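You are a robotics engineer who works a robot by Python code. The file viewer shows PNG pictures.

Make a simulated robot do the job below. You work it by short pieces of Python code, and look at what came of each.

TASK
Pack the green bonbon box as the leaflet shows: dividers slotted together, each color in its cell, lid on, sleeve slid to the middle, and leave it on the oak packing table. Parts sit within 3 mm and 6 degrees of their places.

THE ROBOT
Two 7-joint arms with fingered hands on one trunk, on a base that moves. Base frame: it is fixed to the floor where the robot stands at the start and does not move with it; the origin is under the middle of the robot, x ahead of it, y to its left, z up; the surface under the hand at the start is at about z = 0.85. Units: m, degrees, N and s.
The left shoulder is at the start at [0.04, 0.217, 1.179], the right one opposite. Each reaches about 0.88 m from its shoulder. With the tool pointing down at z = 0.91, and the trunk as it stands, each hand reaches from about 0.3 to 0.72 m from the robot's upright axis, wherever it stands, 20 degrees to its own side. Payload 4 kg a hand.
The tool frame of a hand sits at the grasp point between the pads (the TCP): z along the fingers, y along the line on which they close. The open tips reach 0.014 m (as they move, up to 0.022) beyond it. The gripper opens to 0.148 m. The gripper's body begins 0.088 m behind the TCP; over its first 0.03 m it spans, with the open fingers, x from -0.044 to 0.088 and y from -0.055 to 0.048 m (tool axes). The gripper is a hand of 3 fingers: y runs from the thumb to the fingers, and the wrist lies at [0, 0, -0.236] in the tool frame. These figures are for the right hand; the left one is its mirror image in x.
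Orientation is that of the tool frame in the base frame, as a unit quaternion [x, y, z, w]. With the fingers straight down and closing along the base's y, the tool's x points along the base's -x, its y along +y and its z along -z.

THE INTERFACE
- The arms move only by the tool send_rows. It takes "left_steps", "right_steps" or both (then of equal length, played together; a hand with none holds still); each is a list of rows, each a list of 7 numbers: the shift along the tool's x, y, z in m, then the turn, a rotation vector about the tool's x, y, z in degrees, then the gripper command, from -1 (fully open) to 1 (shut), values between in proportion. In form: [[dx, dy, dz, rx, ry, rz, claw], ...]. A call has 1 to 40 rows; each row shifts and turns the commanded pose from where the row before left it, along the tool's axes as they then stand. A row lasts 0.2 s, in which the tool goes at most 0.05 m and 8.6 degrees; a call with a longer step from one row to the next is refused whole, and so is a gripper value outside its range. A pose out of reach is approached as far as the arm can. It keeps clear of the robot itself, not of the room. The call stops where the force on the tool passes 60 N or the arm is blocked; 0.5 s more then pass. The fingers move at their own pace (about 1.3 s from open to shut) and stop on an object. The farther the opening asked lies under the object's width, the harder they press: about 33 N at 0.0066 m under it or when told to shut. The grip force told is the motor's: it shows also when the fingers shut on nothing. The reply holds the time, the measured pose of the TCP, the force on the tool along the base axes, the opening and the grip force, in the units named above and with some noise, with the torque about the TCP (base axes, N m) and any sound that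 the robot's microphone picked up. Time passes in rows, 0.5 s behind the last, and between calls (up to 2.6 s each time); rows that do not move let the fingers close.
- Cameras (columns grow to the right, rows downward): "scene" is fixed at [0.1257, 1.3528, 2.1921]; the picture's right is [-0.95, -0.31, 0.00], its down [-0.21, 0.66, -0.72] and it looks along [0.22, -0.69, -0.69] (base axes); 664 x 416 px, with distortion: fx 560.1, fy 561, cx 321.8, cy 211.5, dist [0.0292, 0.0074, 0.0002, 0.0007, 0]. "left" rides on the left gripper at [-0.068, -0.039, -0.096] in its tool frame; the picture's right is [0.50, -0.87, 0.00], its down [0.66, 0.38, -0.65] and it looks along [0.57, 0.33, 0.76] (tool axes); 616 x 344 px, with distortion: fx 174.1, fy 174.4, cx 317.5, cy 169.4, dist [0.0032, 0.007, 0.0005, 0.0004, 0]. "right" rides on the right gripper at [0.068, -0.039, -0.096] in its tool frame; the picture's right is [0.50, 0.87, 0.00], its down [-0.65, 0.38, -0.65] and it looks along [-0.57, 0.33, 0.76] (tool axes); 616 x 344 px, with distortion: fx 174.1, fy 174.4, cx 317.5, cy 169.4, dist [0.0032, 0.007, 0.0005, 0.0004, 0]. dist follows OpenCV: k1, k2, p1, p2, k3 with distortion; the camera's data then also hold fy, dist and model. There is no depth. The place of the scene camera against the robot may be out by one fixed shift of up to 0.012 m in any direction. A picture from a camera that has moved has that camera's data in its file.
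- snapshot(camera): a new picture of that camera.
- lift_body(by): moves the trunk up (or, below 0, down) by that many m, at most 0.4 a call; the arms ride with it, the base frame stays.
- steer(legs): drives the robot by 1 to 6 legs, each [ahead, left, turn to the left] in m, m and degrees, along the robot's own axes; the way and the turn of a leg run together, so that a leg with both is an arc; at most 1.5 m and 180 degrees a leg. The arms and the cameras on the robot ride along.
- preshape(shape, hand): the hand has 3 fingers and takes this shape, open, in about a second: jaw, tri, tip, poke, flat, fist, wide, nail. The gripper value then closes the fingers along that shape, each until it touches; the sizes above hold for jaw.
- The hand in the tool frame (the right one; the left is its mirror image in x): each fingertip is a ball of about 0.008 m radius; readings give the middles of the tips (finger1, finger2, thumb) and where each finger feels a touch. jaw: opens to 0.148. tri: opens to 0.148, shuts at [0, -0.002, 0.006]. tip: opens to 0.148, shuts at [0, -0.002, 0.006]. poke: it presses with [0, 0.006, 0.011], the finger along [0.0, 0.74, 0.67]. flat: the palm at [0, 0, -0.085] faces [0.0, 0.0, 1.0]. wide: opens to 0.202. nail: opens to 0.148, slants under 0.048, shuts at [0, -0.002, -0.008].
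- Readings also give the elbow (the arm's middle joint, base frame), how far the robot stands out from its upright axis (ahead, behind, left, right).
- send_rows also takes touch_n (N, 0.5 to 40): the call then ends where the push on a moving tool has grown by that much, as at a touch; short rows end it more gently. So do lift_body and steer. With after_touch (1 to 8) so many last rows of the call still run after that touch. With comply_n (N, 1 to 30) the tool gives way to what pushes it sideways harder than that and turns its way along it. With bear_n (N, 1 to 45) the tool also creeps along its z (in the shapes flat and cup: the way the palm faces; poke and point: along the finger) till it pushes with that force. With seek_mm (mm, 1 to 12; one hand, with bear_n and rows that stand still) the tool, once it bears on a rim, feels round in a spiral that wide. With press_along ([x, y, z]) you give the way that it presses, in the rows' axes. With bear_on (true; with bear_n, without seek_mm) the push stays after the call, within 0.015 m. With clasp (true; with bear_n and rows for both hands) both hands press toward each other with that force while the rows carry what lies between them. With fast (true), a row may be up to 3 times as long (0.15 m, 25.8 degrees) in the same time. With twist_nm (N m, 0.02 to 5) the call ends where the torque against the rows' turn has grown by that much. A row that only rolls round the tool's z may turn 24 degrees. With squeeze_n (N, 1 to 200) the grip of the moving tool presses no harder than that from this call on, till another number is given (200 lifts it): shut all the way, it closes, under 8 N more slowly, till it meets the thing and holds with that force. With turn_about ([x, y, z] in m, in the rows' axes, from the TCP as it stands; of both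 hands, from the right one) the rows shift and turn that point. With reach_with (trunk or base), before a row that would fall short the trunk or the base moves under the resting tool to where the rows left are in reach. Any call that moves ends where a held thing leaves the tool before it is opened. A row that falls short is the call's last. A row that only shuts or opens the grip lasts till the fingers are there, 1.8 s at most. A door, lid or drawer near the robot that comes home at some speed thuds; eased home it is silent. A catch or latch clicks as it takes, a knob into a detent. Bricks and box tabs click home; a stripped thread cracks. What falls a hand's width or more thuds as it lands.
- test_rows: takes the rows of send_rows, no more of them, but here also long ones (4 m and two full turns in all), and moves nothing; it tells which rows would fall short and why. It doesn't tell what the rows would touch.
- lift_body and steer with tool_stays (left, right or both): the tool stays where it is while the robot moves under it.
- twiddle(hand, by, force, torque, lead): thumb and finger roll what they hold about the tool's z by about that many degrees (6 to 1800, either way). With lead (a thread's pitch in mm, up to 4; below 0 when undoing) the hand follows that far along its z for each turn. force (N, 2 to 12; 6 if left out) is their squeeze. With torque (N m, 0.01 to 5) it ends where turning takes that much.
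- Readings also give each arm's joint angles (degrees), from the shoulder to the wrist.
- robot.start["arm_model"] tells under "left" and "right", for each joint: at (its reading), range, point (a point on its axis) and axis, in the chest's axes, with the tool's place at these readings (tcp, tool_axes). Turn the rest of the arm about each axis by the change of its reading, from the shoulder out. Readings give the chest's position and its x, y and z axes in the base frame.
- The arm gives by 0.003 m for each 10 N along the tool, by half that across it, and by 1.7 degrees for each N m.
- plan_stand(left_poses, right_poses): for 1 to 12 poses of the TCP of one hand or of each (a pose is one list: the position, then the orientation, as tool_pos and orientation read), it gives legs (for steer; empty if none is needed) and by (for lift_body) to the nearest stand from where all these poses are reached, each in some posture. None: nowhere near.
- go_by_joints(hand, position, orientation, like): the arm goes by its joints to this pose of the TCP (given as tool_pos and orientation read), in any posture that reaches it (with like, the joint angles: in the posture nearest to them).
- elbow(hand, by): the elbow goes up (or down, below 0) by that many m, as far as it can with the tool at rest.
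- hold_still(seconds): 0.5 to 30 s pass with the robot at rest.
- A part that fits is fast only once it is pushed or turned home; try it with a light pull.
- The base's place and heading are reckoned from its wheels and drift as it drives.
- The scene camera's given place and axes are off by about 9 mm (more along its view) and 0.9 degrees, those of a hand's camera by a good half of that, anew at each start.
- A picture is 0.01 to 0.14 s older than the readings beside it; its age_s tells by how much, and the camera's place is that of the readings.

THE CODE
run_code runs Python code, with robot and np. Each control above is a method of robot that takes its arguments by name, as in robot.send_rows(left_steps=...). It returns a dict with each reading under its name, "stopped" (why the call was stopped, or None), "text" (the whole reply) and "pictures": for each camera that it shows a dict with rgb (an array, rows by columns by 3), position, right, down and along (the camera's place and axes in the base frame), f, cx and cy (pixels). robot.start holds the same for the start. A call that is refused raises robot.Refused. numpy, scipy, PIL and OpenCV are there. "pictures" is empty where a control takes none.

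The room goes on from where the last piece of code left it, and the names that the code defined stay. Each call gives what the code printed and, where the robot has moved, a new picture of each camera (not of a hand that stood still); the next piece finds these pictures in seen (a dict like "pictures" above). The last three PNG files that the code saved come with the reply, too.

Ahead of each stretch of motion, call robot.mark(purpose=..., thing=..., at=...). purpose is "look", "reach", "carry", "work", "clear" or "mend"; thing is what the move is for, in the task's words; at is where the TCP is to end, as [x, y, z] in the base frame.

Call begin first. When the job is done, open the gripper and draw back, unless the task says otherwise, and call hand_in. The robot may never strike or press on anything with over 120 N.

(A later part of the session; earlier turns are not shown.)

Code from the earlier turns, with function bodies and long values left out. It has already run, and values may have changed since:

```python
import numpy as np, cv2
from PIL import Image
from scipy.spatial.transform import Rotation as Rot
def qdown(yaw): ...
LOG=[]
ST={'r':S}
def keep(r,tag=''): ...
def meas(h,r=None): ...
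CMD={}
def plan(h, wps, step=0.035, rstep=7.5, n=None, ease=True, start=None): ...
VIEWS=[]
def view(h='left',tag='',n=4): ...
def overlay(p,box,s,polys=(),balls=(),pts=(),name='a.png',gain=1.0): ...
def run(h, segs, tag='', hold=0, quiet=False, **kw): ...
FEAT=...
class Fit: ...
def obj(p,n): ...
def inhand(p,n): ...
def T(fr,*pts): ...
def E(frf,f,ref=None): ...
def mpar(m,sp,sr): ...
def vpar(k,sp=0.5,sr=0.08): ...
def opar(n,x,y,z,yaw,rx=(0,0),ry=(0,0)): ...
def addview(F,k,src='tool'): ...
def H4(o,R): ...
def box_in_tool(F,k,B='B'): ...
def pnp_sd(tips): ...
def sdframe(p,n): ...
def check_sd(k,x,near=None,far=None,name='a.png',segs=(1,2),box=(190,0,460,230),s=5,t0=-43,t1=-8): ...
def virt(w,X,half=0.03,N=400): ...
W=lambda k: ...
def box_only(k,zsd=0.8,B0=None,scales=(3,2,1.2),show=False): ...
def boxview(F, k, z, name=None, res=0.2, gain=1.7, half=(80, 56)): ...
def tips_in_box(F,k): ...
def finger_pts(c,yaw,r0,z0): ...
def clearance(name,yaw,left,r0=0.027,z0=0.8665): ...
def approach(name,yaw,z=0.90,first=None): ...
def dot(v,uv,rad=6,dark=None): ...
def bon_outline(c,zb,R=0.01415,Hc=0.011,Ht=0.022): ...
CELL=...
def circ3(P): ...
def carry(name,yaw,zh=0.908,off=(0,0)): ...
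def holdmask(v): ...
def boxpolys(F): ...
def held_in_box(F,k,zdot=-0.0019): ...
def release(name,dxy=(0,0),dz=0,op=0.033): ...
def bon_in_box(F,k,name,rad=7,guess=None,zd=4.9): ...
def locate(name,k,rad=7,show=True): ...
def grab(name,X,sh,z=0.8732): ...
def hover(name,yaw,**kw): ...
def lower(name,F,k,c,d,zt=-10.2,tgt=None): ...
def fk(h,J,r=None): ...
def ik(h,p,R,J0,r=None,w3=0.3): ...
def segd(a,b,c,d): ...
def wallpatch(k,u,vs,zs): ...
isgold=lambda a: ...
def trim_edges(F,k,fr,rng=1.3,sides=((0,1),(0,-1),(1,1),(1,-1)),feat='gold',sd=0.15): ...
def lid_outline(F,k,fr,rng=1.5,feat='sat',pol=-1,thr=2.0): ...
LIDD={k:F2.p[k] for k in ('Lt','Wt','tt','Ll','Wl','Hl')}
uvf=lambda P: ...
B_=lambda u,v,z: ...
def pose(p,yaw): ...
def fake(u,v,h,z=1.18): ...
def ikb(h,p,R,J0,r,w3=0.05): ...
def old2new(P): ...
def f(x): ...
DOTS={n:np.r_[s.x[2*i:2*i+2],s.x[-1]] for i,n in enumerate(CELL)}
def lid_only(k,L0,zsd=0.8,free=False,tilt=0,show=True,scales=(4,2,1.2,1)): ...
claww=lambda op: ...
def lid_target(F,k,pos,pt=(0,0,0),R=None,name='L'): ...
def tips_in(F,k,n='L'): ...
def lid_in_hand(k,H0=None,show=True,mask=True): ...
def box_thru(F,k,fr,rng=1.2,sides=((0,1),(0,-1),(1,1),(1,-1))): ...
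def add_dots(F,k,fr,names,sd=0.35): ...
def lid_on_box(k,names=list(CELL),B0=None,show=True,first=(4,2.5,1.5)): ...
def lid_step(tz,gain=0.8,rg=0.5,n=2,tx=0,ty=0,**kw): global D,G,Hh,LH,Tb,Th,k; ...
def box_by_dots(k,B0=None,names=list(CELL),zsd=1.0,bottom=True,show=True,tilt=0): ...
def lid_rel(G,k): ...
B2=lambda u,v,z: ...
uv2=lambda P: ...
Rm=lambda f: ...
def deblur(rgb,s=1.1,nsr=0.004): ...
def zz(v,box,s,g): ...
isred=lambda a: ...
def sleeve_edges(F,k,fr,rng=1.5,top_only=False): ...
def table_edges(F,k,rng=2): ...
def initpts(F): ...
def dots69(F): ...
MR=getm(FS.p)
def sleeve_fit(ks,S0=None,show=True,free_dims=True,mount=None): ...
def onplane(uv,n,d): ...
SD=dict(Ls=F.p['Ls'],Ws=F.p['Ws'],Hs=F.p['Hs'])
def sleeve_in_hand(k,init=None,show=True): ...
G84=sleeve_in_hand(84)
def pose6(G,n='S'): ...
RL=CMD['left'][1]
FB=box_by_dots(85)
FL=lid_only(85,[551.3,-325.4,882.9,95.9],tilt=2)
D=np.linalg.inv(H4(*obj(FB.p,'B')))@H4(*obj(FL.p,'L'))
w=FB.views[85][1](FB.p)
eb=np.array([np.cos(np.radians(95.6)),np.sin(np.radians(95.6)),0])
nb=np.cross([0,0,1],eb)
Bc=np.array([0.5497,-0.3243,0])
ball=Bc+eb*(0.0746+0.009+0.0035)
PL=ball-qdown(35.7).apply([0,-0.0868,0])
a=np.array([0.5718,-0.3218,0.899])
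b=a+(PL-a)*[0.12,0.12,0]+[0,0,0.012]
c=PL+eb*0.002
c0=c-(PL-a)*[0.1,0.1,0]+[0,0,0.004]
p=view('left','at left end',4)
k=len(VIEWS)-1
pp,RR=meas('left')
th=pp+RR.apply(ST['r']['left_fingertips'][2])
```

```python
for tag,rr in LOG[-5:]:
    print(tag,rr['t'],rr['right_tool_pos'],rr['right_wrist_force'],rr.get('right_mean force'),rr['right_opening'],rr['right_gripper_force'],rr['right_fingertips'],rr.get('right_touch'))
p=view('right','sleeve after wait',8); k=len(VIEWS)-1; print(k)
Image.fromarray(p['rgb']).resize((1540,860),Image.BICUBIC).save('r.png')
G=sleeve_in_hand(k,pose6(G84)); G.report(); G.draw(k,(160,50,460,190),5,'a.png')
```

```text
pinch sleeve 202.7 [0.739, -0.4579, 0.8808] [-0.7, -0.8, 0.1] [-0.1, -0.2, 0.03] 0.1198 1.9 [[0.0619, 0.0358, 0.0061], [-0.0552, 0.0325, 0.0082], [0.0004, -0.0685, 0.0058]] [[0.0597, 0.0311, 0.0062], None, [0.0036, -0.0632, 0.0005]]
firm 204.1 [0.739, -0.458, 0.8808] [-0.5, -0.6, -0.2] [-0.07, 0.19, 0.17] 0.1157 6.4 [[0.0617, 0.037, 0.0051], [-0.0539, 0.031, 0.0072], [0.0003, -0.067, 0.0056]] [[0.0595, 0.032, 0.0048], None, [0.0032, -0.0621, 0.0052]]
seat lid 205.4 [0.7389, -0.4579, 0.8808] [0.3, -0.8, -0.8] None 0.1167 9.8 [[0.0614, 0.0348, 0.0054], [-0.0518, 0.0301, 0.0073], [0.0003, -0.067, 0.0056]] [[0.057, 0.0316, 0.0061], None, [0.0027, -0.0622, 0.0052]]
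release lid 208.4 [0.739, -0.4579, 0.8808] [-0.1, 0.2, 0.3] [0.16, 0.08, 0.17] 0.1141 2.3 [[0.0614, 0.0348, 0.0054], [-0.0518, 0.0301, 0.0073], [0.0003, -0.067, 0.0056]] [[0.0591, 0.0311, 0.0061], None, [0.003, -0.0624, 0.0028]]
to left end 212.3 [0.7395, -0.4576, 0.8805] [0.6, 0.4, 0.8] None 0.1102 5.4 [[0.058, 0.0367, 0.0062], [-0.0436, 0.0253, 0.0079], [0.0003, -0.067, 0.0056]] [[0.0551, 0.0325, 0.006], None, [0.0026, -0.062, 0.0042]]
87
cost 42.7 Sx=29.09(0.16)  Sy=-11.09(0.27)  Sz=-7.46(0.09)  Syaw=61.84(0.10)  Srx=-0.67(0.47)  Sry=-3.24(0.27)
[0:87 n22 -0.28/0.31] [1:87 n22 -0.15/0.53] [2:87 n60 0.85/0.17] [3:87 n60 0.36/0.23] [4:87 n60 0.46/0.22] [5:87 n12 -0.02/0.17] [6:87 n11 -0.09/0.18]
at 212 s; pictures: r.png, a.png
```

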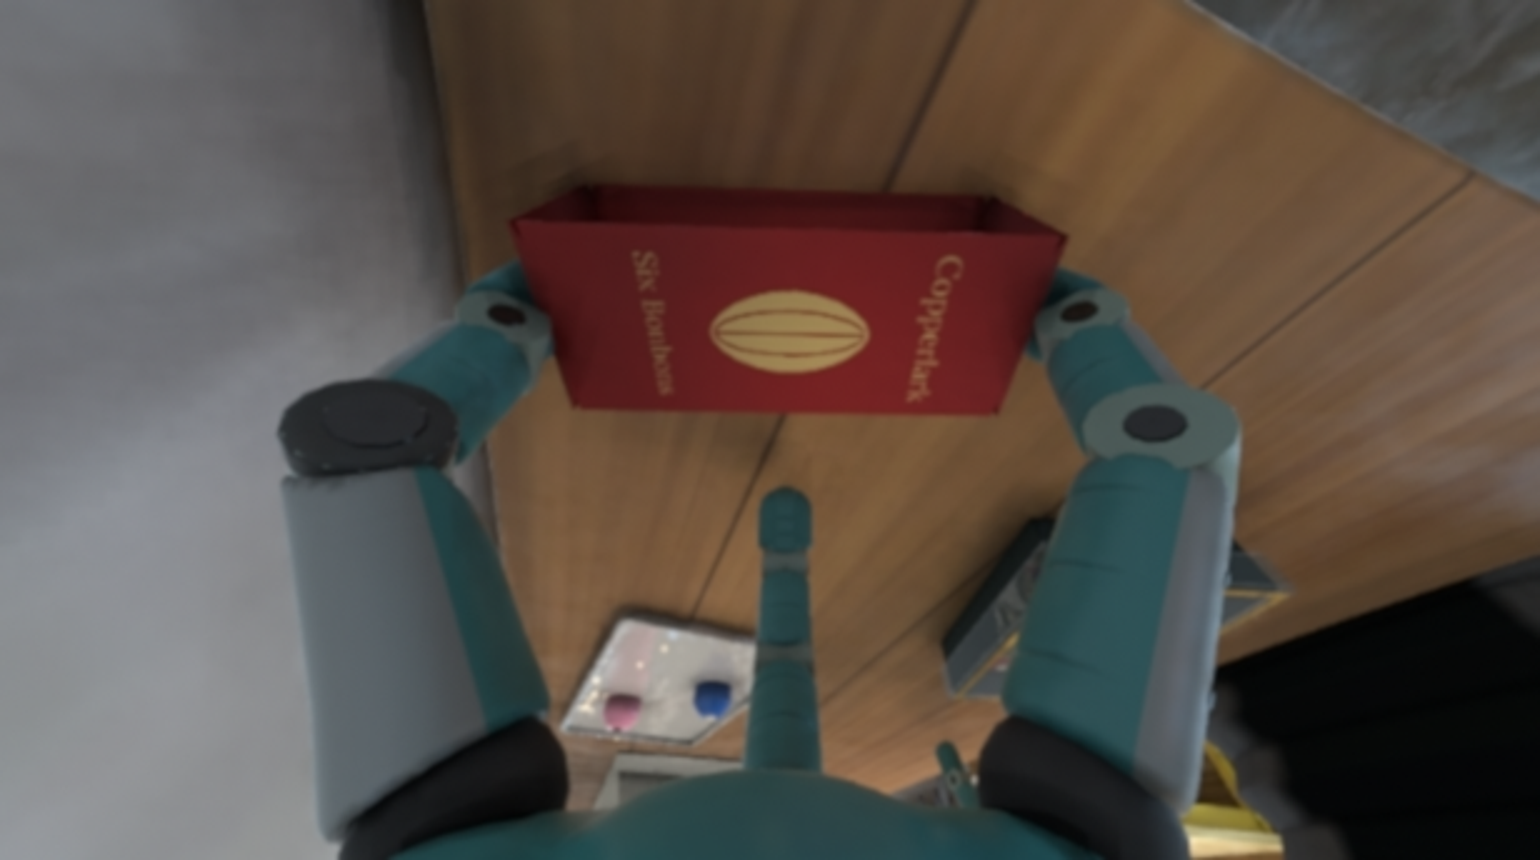

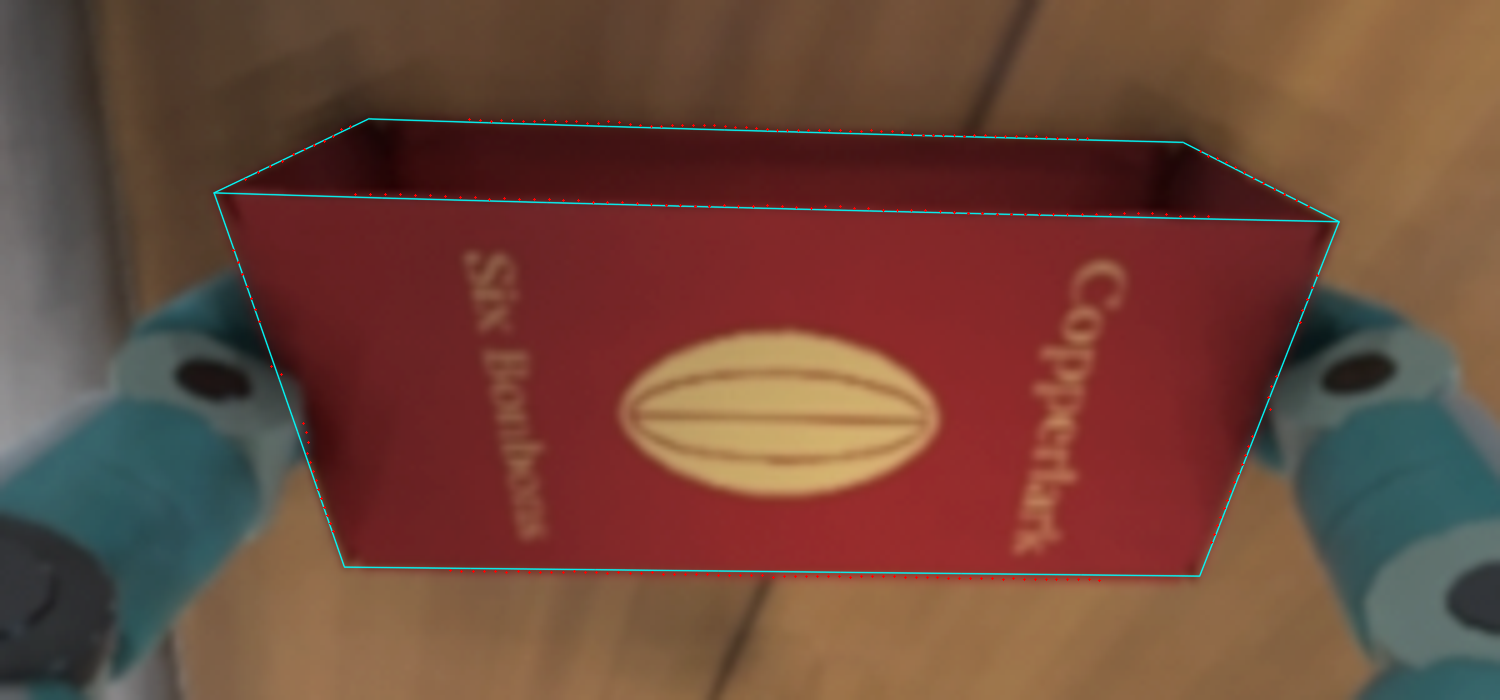

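```python
s=robot.snapshot(camera='right'); print([k for k in s]); print(s['text'][:1500])
print(LOG[-1][1]['text'])
print(LOG[-2][1]['text'])
```

```text
['stopped', 'text', 'taken', 'pictures']
taken
t: 212.3
left_tool_pos: [0.4886, -0.166, 0.8777]
left_orientation: [-0.309, 0.951, -0.001, 0.01]
left_wrist_force: [0.3, 0.9, -0.9]
left_moment: [0.0, -0.02, -0.02]
left_opening: 0.1549
left_gripper_force: 0.1
left_shape: wide
left_fingertips: [[-0.0749, 0.0432, 0.0026], [0.0746, 0.0444, 0.0034], [0.0, -0.0868, 0.0028]]
left_joint angles: [82.1, 36.2, -93.8, 130.5, -135.6, 106.9, 12.3]
left_elbow: [0.5001, 0.1109, 1.1343]
right_tool_pos: [0.7395, -0.4576, 0.8805]
right_orientation: [-0.576, 0.817, 0.001, 0.0]
right_wrist_force: [0.6, 0.4, 0.8]
right_moment: [-0.03, 0.03, -0.01]
right_opening: 0.1102
right_gripper_force: 5.4
right_shape: jaw
right_fingertips: [[0.058, 0.0367, 0.0062], [-0.0436, 0.0253, 0.0079], [0.0003, -0.067, 0.0056]]
right_touch: [[0.0551, 0.0325, 0.006], -, [0.0026, -0.062, 0.0042]]
right_joint angles: [86.8, 14.3, -95.7, 51.7, -119.0, 99.7, 20.9]
right_elbow: [0.4809, -0.5775, 1.155]
left joints allow a turn about the tool's z of: [210.0, -190.0]
trunk travel left (down, up): [-0.348, 0.158]
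robot x, y, heading: [0.112, -0.263, -5.7]
stands out: [0.726, 0.276, 0.472, 0.349]
chest position: [0.1183, -0.2629, 1.1765]
chest axes: [[0.9952, -0.098, -0.0051], [0.098, 0.9952, -0.0003], [0.0051, -0.0002, 1.0]]
t: 208.4
left_tool_pos: [0.5709, -0.3211, 0.8788]
left_orientation: [-0.309, 0.951, -0.001, 0.01]
left_wrist_force: [-0.1, -0.5, -0.3]
left_mean force: [0.01, 0.13, 0.6]
left_moment: [0.0, 0.01, -0.01]
left_opening: 0.1549
left_gripper_force: 0.1
left_shape: wide
left_fingertips: [[-0.0749, 0.0432, 0.0026], [0.0746, 0.0444, 0.0034], [0.0, -0.0868, 0.0028]]
left_joint angles: [83.4, 11.3, -92.0, 96.4, -131.8, 106.3, 3.2]
left_elbow: [0.5381, -0.0451, 1.1353]
right_tool_pos: [0.739, -0.4579, 0.8808]
right_orientation: [-0.576, 0.817, 0.002, -0.001]
right_wrist_force: [-0.1, 0.2, 0.3]
right_mean force: [0.16, 0.08, 0.17]
right_moment: [-0.02, 0.0, -0.01]
right_opening: 0.1141
right_gripper_force: 2.3
right_shape: jaw
right_fingertips: [[0.0614, 0.0348, 0.0054], [-0.0518, 0.0301, 0.0073], [0.0003, -0.067, 0.0056]]
right_touch: [[0.0591, 0.0311, 0.0061], -, [0.003, -0.0624, 0.0028]]
right_joint angles: [86.9, 14.3, -95.7, 51.7, -119.0, 99.7, 20.9]
right_elbow: [0.4817, -0.5763, 1.1541]
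left joints allow a turn about the tool's z of: [180.0, -190.0]
trunk travel left (down, up): [-0.348, 0.158]
robot x, y, heading: [0.112, -0.263, -5.7]
stands out: [0.727, 0.276, 0.312, 0.35]
chest position: [0.1191, -0.2625, 1.1765]
chest axes: [[0.9952, -0.098, -0.0055], [0.098, 0.9952, 0.0004], [0.0054, -0.0009, 1.0]]
at 212 s; pictures: none, as the robot has not moved
```

```python
for i in range(4):
    rr=keep(robot.hold_still(seconds=0.5),'still')
    print(rr['t'],rr['right_tool_pos'],rr.get('right_mean force'),rr['right_opening'],rr['right_gripper_force'],rr['right_fingertips'],rr.get('right_touch'))
p=view('right','sleeve after wait',8); k=len(VIEWS)-1; print(k)
G=sleeve_in_hand(k,pose6(G)); G.draw(k,(160,50,460,230),5,'a.png')
```

```text
212.8 [0.7395, -0.4576, 0.8805] [-0.08, 0.08, 0.24] 0.116 5.5 [[0.061, 0.0356, 0.006], [-0.0541, 0.0301, 0.0068], [0.0003, -0.069, 0.006]] [[0.0593, 0.0306, 0.0058], None, [0.0031, -0.063, 0.0037]]
213.3 [0.7395, -0.4576, 0.8805] [-0.01, 0.02, 0.29] 0.1115 8.4 [[0.0579, 0.0372, 0.0051], [-0.0447, 0.0248, 0.0081], [0.0004, -0.0673, 0.0058]] [[0.0559, 0.033, 0.0063], None, [0.0031, -0.0611, 0.0048]]
213.8 [0.7395, -0.4576, 0.8805] [-0.03, 0.22, 0.03] 0.1139 3.1 [[0.0609, 0.0364, 0.0066], [-0.0508, 0.0288, 0.0073], [0.0004, -0.0673, 0.0058]] [[0.0581, 0.0315, 0.0068], None, [0.0027, -0.0639, 0.0045]]
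214.3 [0.7395, -0.4577, 0.8805] [0.33, -0.13, -0.23] 0.1137 9.4 [[0.0598, 0.0368, 0.006], [-0.0457, 0.0261, 0.0081], [0.0004, -0.0673, 0.0058]] [[0.0557, 0.0311, 0.0062], None, [0.0031, -0.0618, 0.0047]]
88
cost 45.0 Sx=29.72(0.17)  Sy=-11.72(0.28)  Sz=-7.71(0.09)  Syaw=60.98(0.11)  Srx=-0.62(0.48)  Sry=-2.90(0.30)
at 214 s; pictures: scene, a.png
```

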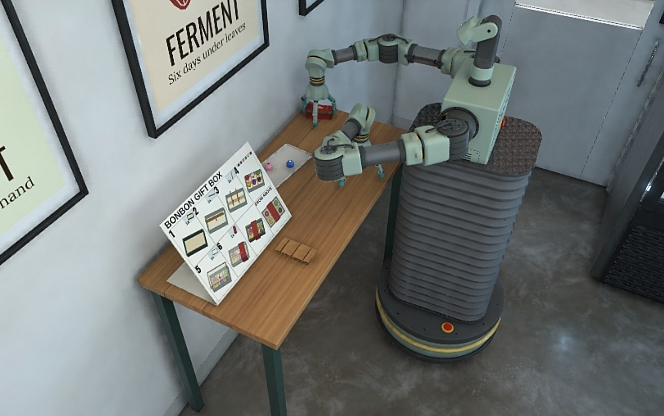

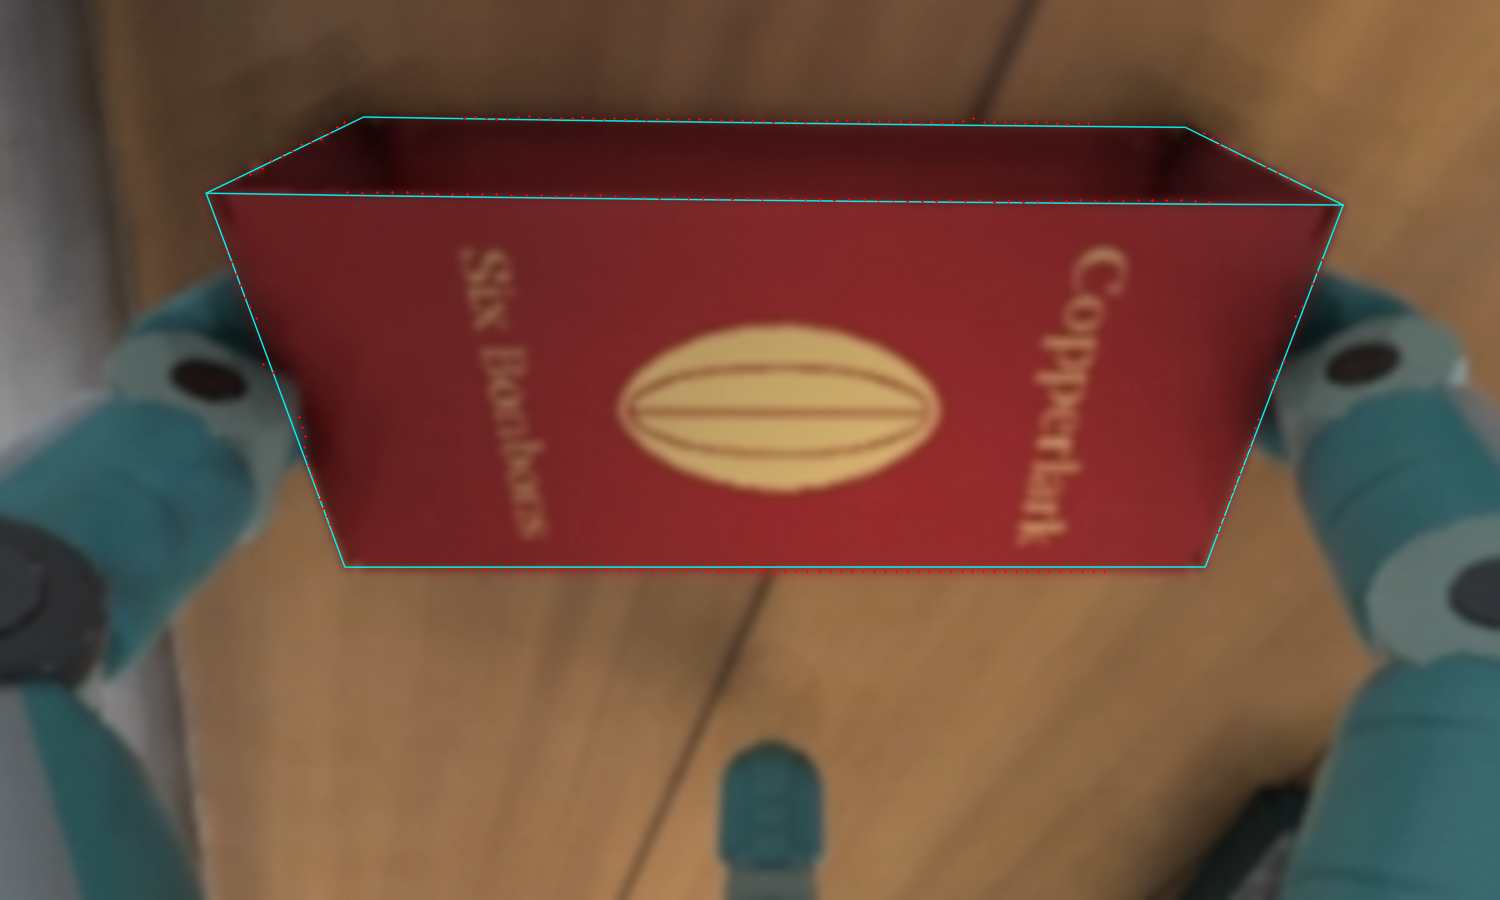

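```python
from scipy.interpolate import CubicSpline, PchipInterpolator
offS=np.array([0.0293,-0.0130,0])   # sleeve middle in the tool frame
y0=70.5; y1=70.5+176.0
C0=CMD['right'][0]+qdown(y0).apply(offS); C0[2]=0
C1=Bc-eb*(0.0746+0.0216+0.014)
print(C0,C1)
ph=[0,0.25,0.5,0.75,1.0]
Cs=np.array([C0,[0.705,-0.490,0],[0.655,-0.487,0],[0.600,-0.478,0],C1])
cs=CubicSpline(ph,Cs)
def boxdist(P):
    d=P[:2]-Bc[:2]; a=abs(d@eb[:2])-0.0746; b=abs(d@nb[:2])-0.0522
    return np.hypot(max(a,0),max(b,0))+min(max(a,b),0)
N=24; w=np.ones(N); w[0]=0.4; w[1]=0.8; w[-1]=0.35; w[-2]=0.75; ss=np.cumsum(w)/w.sum()
zs=0.8805+0.012*np.minimum(1,np.arange(1,N+1)/1.5); zs[-1]=0.8875; zs[-2]=0.8905
wps=[(CMD['right'][0]+[0,0,0.006],qdown(y0),None)]
for s,z in zip(ss,zs):
    yy=y0+(y1-y0)*s; R_=qdown(yy); P=cs(s)-R_.apply(offS); P[2]=max(z,0.8865); wps.append((P,R_,None))
    pts=[P+R_.apply(t) for t in ([0.061,0.036,0],[-0.054,0.031,0],[0,-0.068,0])]
    Rs=R_*Rot.from_euler('z',61,degrees=True); cor=[cs(s)+Rs.apply([sx*0.0543,sy*0.0216,0]) for sx in (1,0.5,0,-0.5,-1) for sy in (1,-1)]
    print('%.0f'%yy,P.round(3),'tips',[round(boxdist(q)*1000) for q in pts],'sleeve',round(min(boxdist(q) for q in cor)*1000),'vmin %.3f'%min(uv2(q)[1] for q in cor))
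segs=[([wp],dict(n=1)) for wp in wps]
rows=[]; st=CMD['right']
for wp,o in segs:
    rr,st,c=plan('right',wp,start=st,**o); rows+=rr
print(np.abs(np.array(rows))[:,:6].max(0)); print(robot.test_rows(right_steps=rows)['text'])
```

```text
[ 0.7415738  -0.48875888  0.        ] [ 0.56045364 -0.43397406  0.        ]
74 [ 0.735 -0.457  0.888] tips [135, 112, 209] sleeve 113 vmin -0.400
80 [ 0.727 -0.459  0.892] tips [139, 98, 201] sleeve 115 vmin -0.405
88 [ 0.717 -0.46   0.892] tips [145, 80, 189] sleeve 119 vmin -0.411
96 [ 0.707 -0.462  0.892] tips [150, 64, 177] sleeve 123 vmin -0.416
104 [ 0.696 -0.465  0.892] tips [154, 51, 163] sleeve 122 vmin -0.420
112 [ 0.685 -0.468  0.892] tips [158, 45, 148] sleeve 117 vmin -0.423
119 [ 0.674 -0.471  0.892] tips [161, 47, 132] sleeve 107 vmin -0.425
127 [ 0.663 -0.474  0.892] tips [163, 56, 115] sleeve 93 vmin -0.425
135 [ 0.653 -0.477  0.892] tips [165, 66, 99] sleeve 77 vmin -0.424
143 [ 0.642 -0.481  0.892] tips [165, 77, 81] sleeve 63 vmin -0.424
151 [ 0.632 -0.485  0.892] tips [163, 88, 65] sleeve 52 vmin -0.427
159 [ 0.622 -0.489  0.892] tips [161, 99, 49] sleeve 46 vmin -0.429
167 [ 0.613 -0.492  0.892] tips [158, 111, 38] sleeve 46 vmin -0.430
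175 [ 0.604 -0.496  0.892] tips [153, 122, 35] sleeve 41 vmin -0.430
183 [ 0.596 -0.499  0.892] tips [147, 131, 35] sleeve 34 vmin -0.428
190 [ 0.588 -0.501  0.892] tips [139, 140, 37] sleeve 32 vmin -0.425
198 [ 0.581 -0.501  0.892] tips [130, 147, 38] sleeve 31 vmin -0.420
206 [ 0.575 -0.501  0.892] tips [118, 152, 40] sleeve 29 vmin -0.413
214 [ 0.57  -0.498  0.892] tips [105, 154, 41] sleeve 28 vmin -0.404
222 [ 0.566 -0.494  0.892] tips [91, 153, 41] sleeve 26 vmin -0.392
230 [ 0.563 -0.488  0.892] tips [74, 149, 41] sleeve 23 vmin -0.378
238 [ 0.561 -0.479  0.892] tips [55, 142, 39] sleeve 20 vmin -0.374
244 [ 0.561 -0.47   0.89 ] tips [40, 134, 37] sleeve 16 vmin -0.371
247 [ 0.561 -0.466  0.888] tips [32, 130, 36] sleeve 14 vmin -0.369
[0.00806793 0.01120263 0.006      0.         0.         7.89237668]
every row is in reach
right fingertips at the last pose, as now bent (base frame): [[0.617, -0.428, 0.882], [0.566, -0.519, 0.881], [0.499, -0.44, 0.883]]
at 214 s; pictures: scene
```

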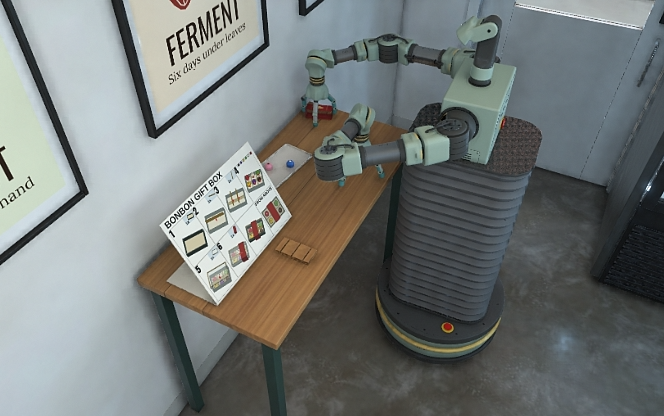

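```python
robot.mark(purpose='carry',thing='sleeve',at=[0.561,-0.466,0.8805])
r=run('right',segs,'carry sleeve')
p=view('right','sleeve at box',8); k=len(VIEWS)-1; print(k)
Image.fromarray(p['rgb']).resize((1540,860),Image.BICUBIC).save('r.png')
```

```text
carry sleeve rows 25 stopped None pos [ 0.5612 -0.4651  0.8876] yaw -113.67 err mm [0.5 0.9 0.1] eang [-0.13  0.19 -0.17]
   F [0.0, 0.2, -0.2] M [0.0, 0.03, 0.01] open 0.1168 grip 6.2 J [99.7, 34.4, -113.1, 108.8, -112.2, 84.2, -113.7]
   tips [[0.0627, 0.0358, 0.0052], [-0.053, 0.0304, 0.0076], [0.0004, -0.0673, 0.0058]]
   extra right_touch [[0.0585, 0.0305, 0.0054], None, [0.0029, -0.0634, 0.0038]]
89
at 221 s; pictures: scene, right, r.png
```

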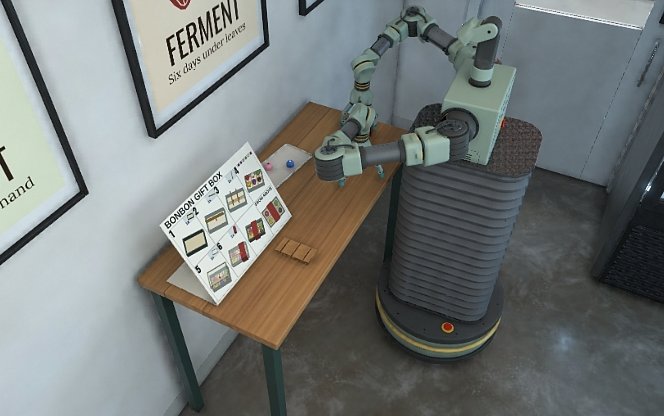

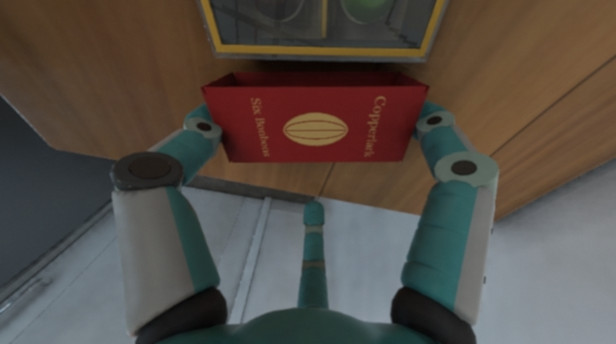

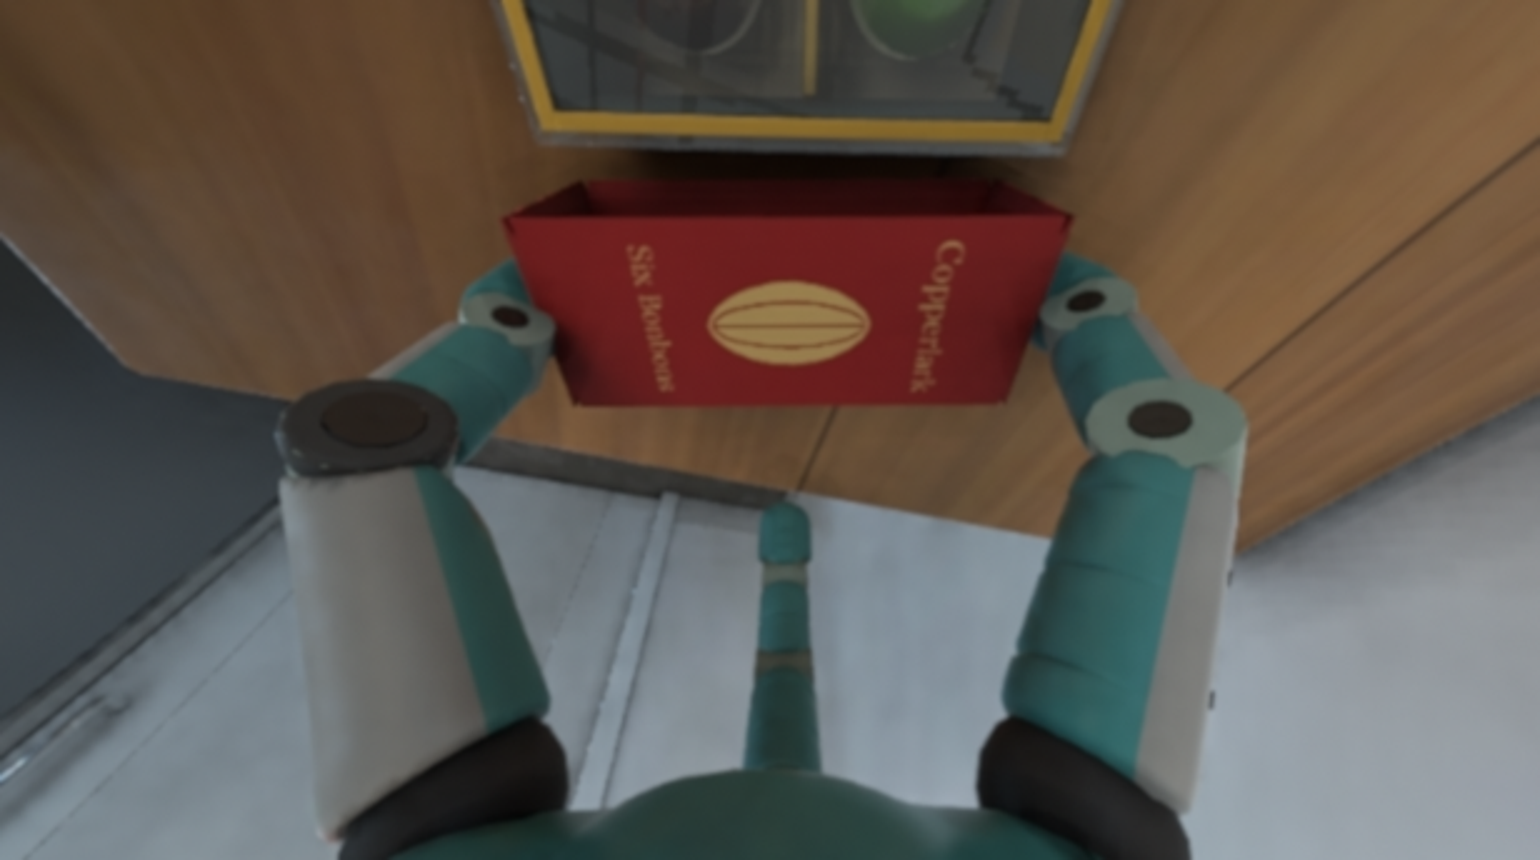

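```python
def lid_right(k,L0=None,show=True,sides=((0,1),(1,1),(1,-1)),zsd=0.5):
    L0=L0 or [549.4,-324.2,883.1,95.55]
    par={**mpar(MR,0,0),**opar('L',L0[0],L0[1],(L0[2],zsd),L0[3]),**{a:(y,0) for a,y in LIDD.items()},**vpar(k,0,0)}
    par['tt']=(3.3,0.3); par['v%sa'%k]=(0,0.3); par['v%sb'%k]=(0,0.3)
    F=Fit(par); addview(F,k); trim_edges(F,k,lambda p:obj(p,'L'),sides=sides); F.solve(scales=(6,3,1.5,1),show=show); return F
FL=lid_right(89); FL.report(); 
G=sleeve_in_hand(89,pose6(G84))
a=FL.draw(89,(180,0,460,175),5,None); b=G.draw(89,(180,0,460,175),5,None)
Image.fromarray(np.maximum(a,b)).save('a.png')
Tl_=box_in_tool(FL,89,'L'); Ts=H4(*inhand(G.p,'S'))
D=np.linalg.inv(Tl_)@Ts; print('sleeve in lid',(D[:3,3]*1000).round(2),Rot.from_matrix(D[:3,:3]).as_euler('zxy',degrees=True).round(2))
```

```text
cost 1.2 Lx=564.28(40.89)  Ly=-326.48(3.12)  Lz=883.09(0.50)  Lyaw=95.12(0.11)  tt=3.03(0.08)  v89a=-0.00(0.30)  v89b=-0.01(0.30)
[0:89 n43 -0.01/0.08] [1:89 n36 -0.03/0.12]
cost 22.1 Sx=30.84(0.14)  Sy=-12.53(0.23)  Sz=-7.75(0.08)  Syaw=60.09(0.10)  Srx=-1.18(0.40)  Sry=-2.79(0.26)
sleeve in lid [104.72  11.53 -12.19] [-91.17  -0.51   3.12]
at 221 s; pictures: a.png
```

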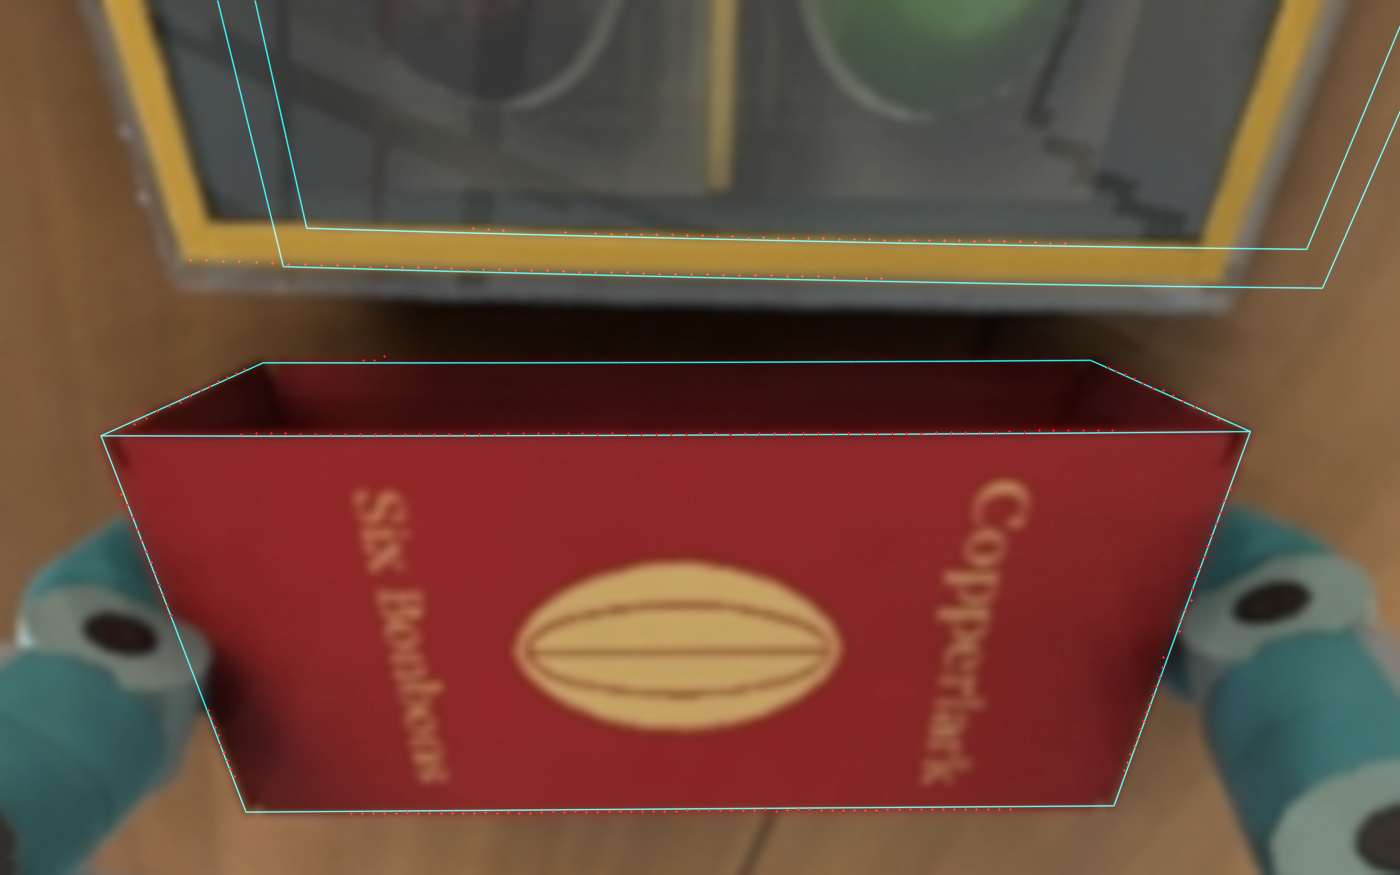

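```python
print(FEAT.keys())
def trim_parts(F,k,fr,xr,ends=(1,),rng=1.3,sd=0.15):
    for sg in ends:
        for inner in (0,1):
            def seg(p,sg=sg,inner=inner):
                a=p['Lt']/2+(0.5-inner)*p['tt']; return ((sg*a,-44,0),(sg*a,44,0))
            F.edges.append((k,E(fr,seg,(sg*(1 if inner else -1),0,0)),dict(feat='gold',pol=1,rng=rng,t0=0.02,t1=0.98,thr=5,sd=sd)))
    for x0,x1 in xr:
        for sg in (1,-1):
            for inner in (0,1):
                def seg(p,sg=sg,inner=inner,x0=x0,x1=x1):
                    b=p['Wt']/2+(0.5-inner)*p['tt']; return ((x0,sg*b,0),(x1,sg*b,0))
                F.edges.append((k,E(fr,seg,(0,sg*(1 if inner else -1),0)),dict(feat='gold',pol=1,rng=rng,t0=0.02,t1=0.98,thr=5,sd=sd)))
def lid_right(k,xr,ends=(1,),L0=None,show=True,zsd=1.5,tilt=0,scales=(4,2.5,1.5,1)):
    L0=L0 or [549.4,-324.2,883.1,95.55]
    par={**mpar(MR,0,0),**opar('L',(L0[0],10),(L0[1],10),(L0[2],zsd),L0[3],(0,tilt),(0,tilt)),**{a:(y,0) for a,y in LIDD.items()},**vpar(k,0,0)}
    par['tt']=(3.2,0.3); par['v%sa'%k]=(0,0.3); par['v%sb'%k]=(0,0.3)
    F=Fit(par); addview(F,k); trim_parts(F,k,lambda p:obj(p,'L'),xr,ends); F.solve(scales=scales,show=show); return F
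FL=lid_right(89,[(52,67)],L0=[552,-327.5,883.1,95.1]); FL.report()
a=FL.draw(89,(180,0,460,175),5,'a.png')
def rel(FL,G,k):
    Tl_=box_in_tool(FL,k,'L'); Ts=H4(*inhand(G.p,'S'))
    D=np.linalg.inv(Tl_)@Ts@H4(np.zeros(3),Rot.from_euler('z',90,degrees=True).as_matrix())
    e=Rot.from_matrix(D[:3,:3]).as_euler('zxy',degrees=True)
    print('sleeve top middle in lid',(D[:3,3]*1000).round(2),'yaw,roll,pitch',e.round(2))
    pts=np.array([[sx*SD['Ws']/2,sy*SD['Ls']/2,z,1000] for sx in (-1,1) for z in (0,SD['Hs']) for sy in (-1,1)])/1000
    print((pts@D.T)[:,:3].round(4)*1000); return D
D=rel(FL,G,89)
```

```text
dict_keys(['lum', 'yel', 'red', 'R', 'B', 'hue', 'sat', 'G', 'gold', 'redr'])
cost 5.8 Lx=555.60(1.54)  Ly=-327.20(0.50)  Lz=882.16(0.09)  Lyaw=95.10(0.10)  tt=3.10(0.04)  v89a=-0.00(0.28)  v89b=-0.41(0.68)
[0:89 n60 -0.06/0.08] [1:89 n60 -0.08/0.11] [2:89 n19 0.17/0.09] [3:89 n19 0.13/0.08] [4:89 n21 -0.04/0.09] [5:89 n21 -0.04/0.08]
sleeve top middle in lid [104.83   2.19 -13.15] yaw,roll,pitch [-1.16 -0.11  3.16]
[[ 82.2 -51.7 -11.8]
 [ 84.4  56.9 -12.1]
 [ 84.4 -51.6  28.6]
 [ 86.6  57.   28.3]
 [125.3 -52.6 -14.2]
 [127.5  56.1 -14.5]
 [127.5 -52.5  26.2]
 [129.7  56.1  25.9]]
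at 221 s; pictures: a.png
```

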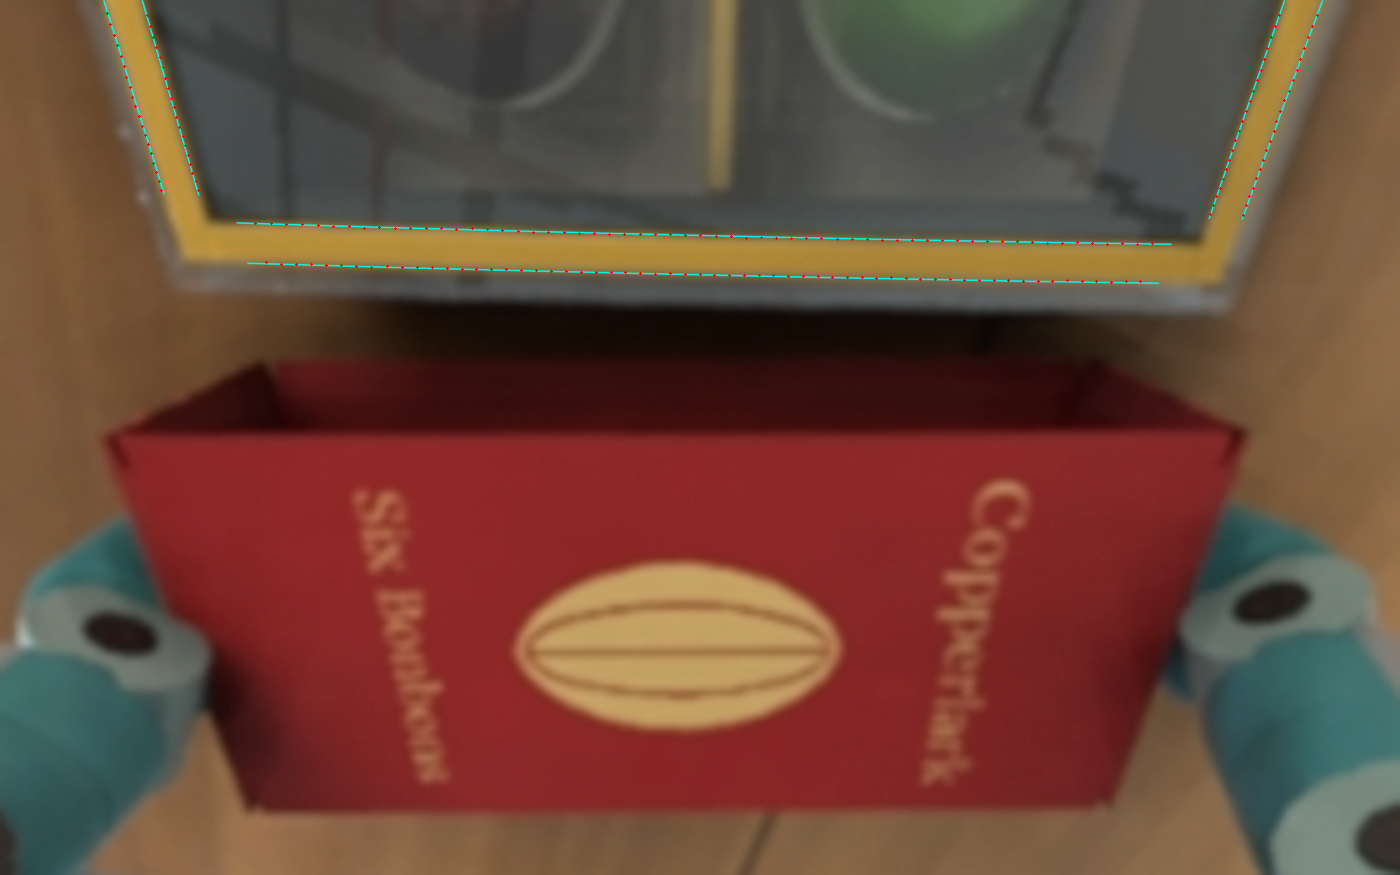

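```python
P,R_=CMD['right']
tgt=P-nb*0.0023+eb*0.0055+[0,0,-0.004]
robot.mark(purpose='carry',thing='sleeve',at=[float(tgt[0]),float(tgt[1]),0.8805])
r=run('right',[([(tgt,qdown(246.3),None)],dict(n=2,ease=False))],'in line')
r=run('right',[([(None,None,None)],dict(n=5,ease=False))],'set down',bear_n=2.5)
p=view('right','sleeve on table',8); k=len(VIEWS)-1; print(k)
Image.fromarray(p['rgb']).resize((1540,860),Image.BICUBIC).save('r.png')
FL=lid_right(k,[(48,67)],L0=[555.6,-327.2,882.2,95.1]); G=sleeve_in_hand(k,pose6(G)); D=rel(FL,G,k)
a=FL.draw(k,(180,0,460,175),5,None); b=G.draw(k,(180,0,460,175),5,None); Image.fromarray(np.maximum(a,b)).save('a.png')
```

```text
in line rows 2 stopped None pos [ 0.5628 -0.461   0.8829] yaw -113.67 err mm [ 0.4 -0.7 -0.6] eang [-0.13  0.19  0.03]
   F [-0.4, 0.2, 0.1] M [0.0, 0.0, 0.0] open 0.1154 grip 4.7 J [99.1, 33.5, -113.0, 108.2, -112.4, 83.9, -113.2]
   tips [[0.0613, 0.0358, 0.0056], [-0.0526, 0.031, 0.0069], [0.0004, -0.0673, 0.0058]]
   extra right_touch [[0.0589, 0.031, 0.0062], None, [0.003, -0.0629, 0.0039]]
set down rows 5 stopped None pos [ 0.5621 -0.4603  0.88  ] yaw -113.67 err mm [-0.3  0.  -3.5] eang [-0.06  0.1   0.03]
   F [0.5, 0.4, 0.9] M [0.09, -0.04, 0.06] open 0.1143 grip 9.9 J [98.6, 33.5, -113.1, 108.1, -112.8, 83.5, -113.0]
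   tips [[0.0591, 0.0371, 0.0063], [-0.0467, 0.0264, 0.0062], [0.0004, -0.0673, 0.0058]]
   extra left_mean force [-0.08, -0.02, -0.12]
   extra right_mean force [0.07, -0.18, 0.53]
   extra right_touch [[0.0565, 0.0317, 0.0059], None, [0.0023, -0.063, 0.0052]]
90
cost 4.8 Lx=554.36(1.05)  Ly=-327.76(0.49)  Lz=882.49(0.05)  Lyaw=95.10(0.11)  tt=3.14(0.04)  v90a=-0.10(0.29)  v90b=-0.27(0.47)
cost 71.9 Sx=29.56(0.14)  Sy=-12.08(0.22)  Sz=-8.10(0.11)  Syaw=60.50(0.16)  Srx=-1.21(0.38)  Sry=-2.24(0.26)
sleeve top middle in lid [101.16   0.03  -5.68] yaw,roll,pitch [-0.75  0.14  2.73]
[[ 78.9 -54.   -4.8]
 [ 80.3  54.6  -4.6]
 [ 80.8 -54.1  35.6]
 [ 82.2  54.5  35.8]
 [122.  -54.6  -6.8]
 [123.5  54.1  -6.6]
 [124.  -54.7  33.6]
 [125.4  54.   33.8]]
at 223 s; pictures: scene, right, r.png, a.png
```

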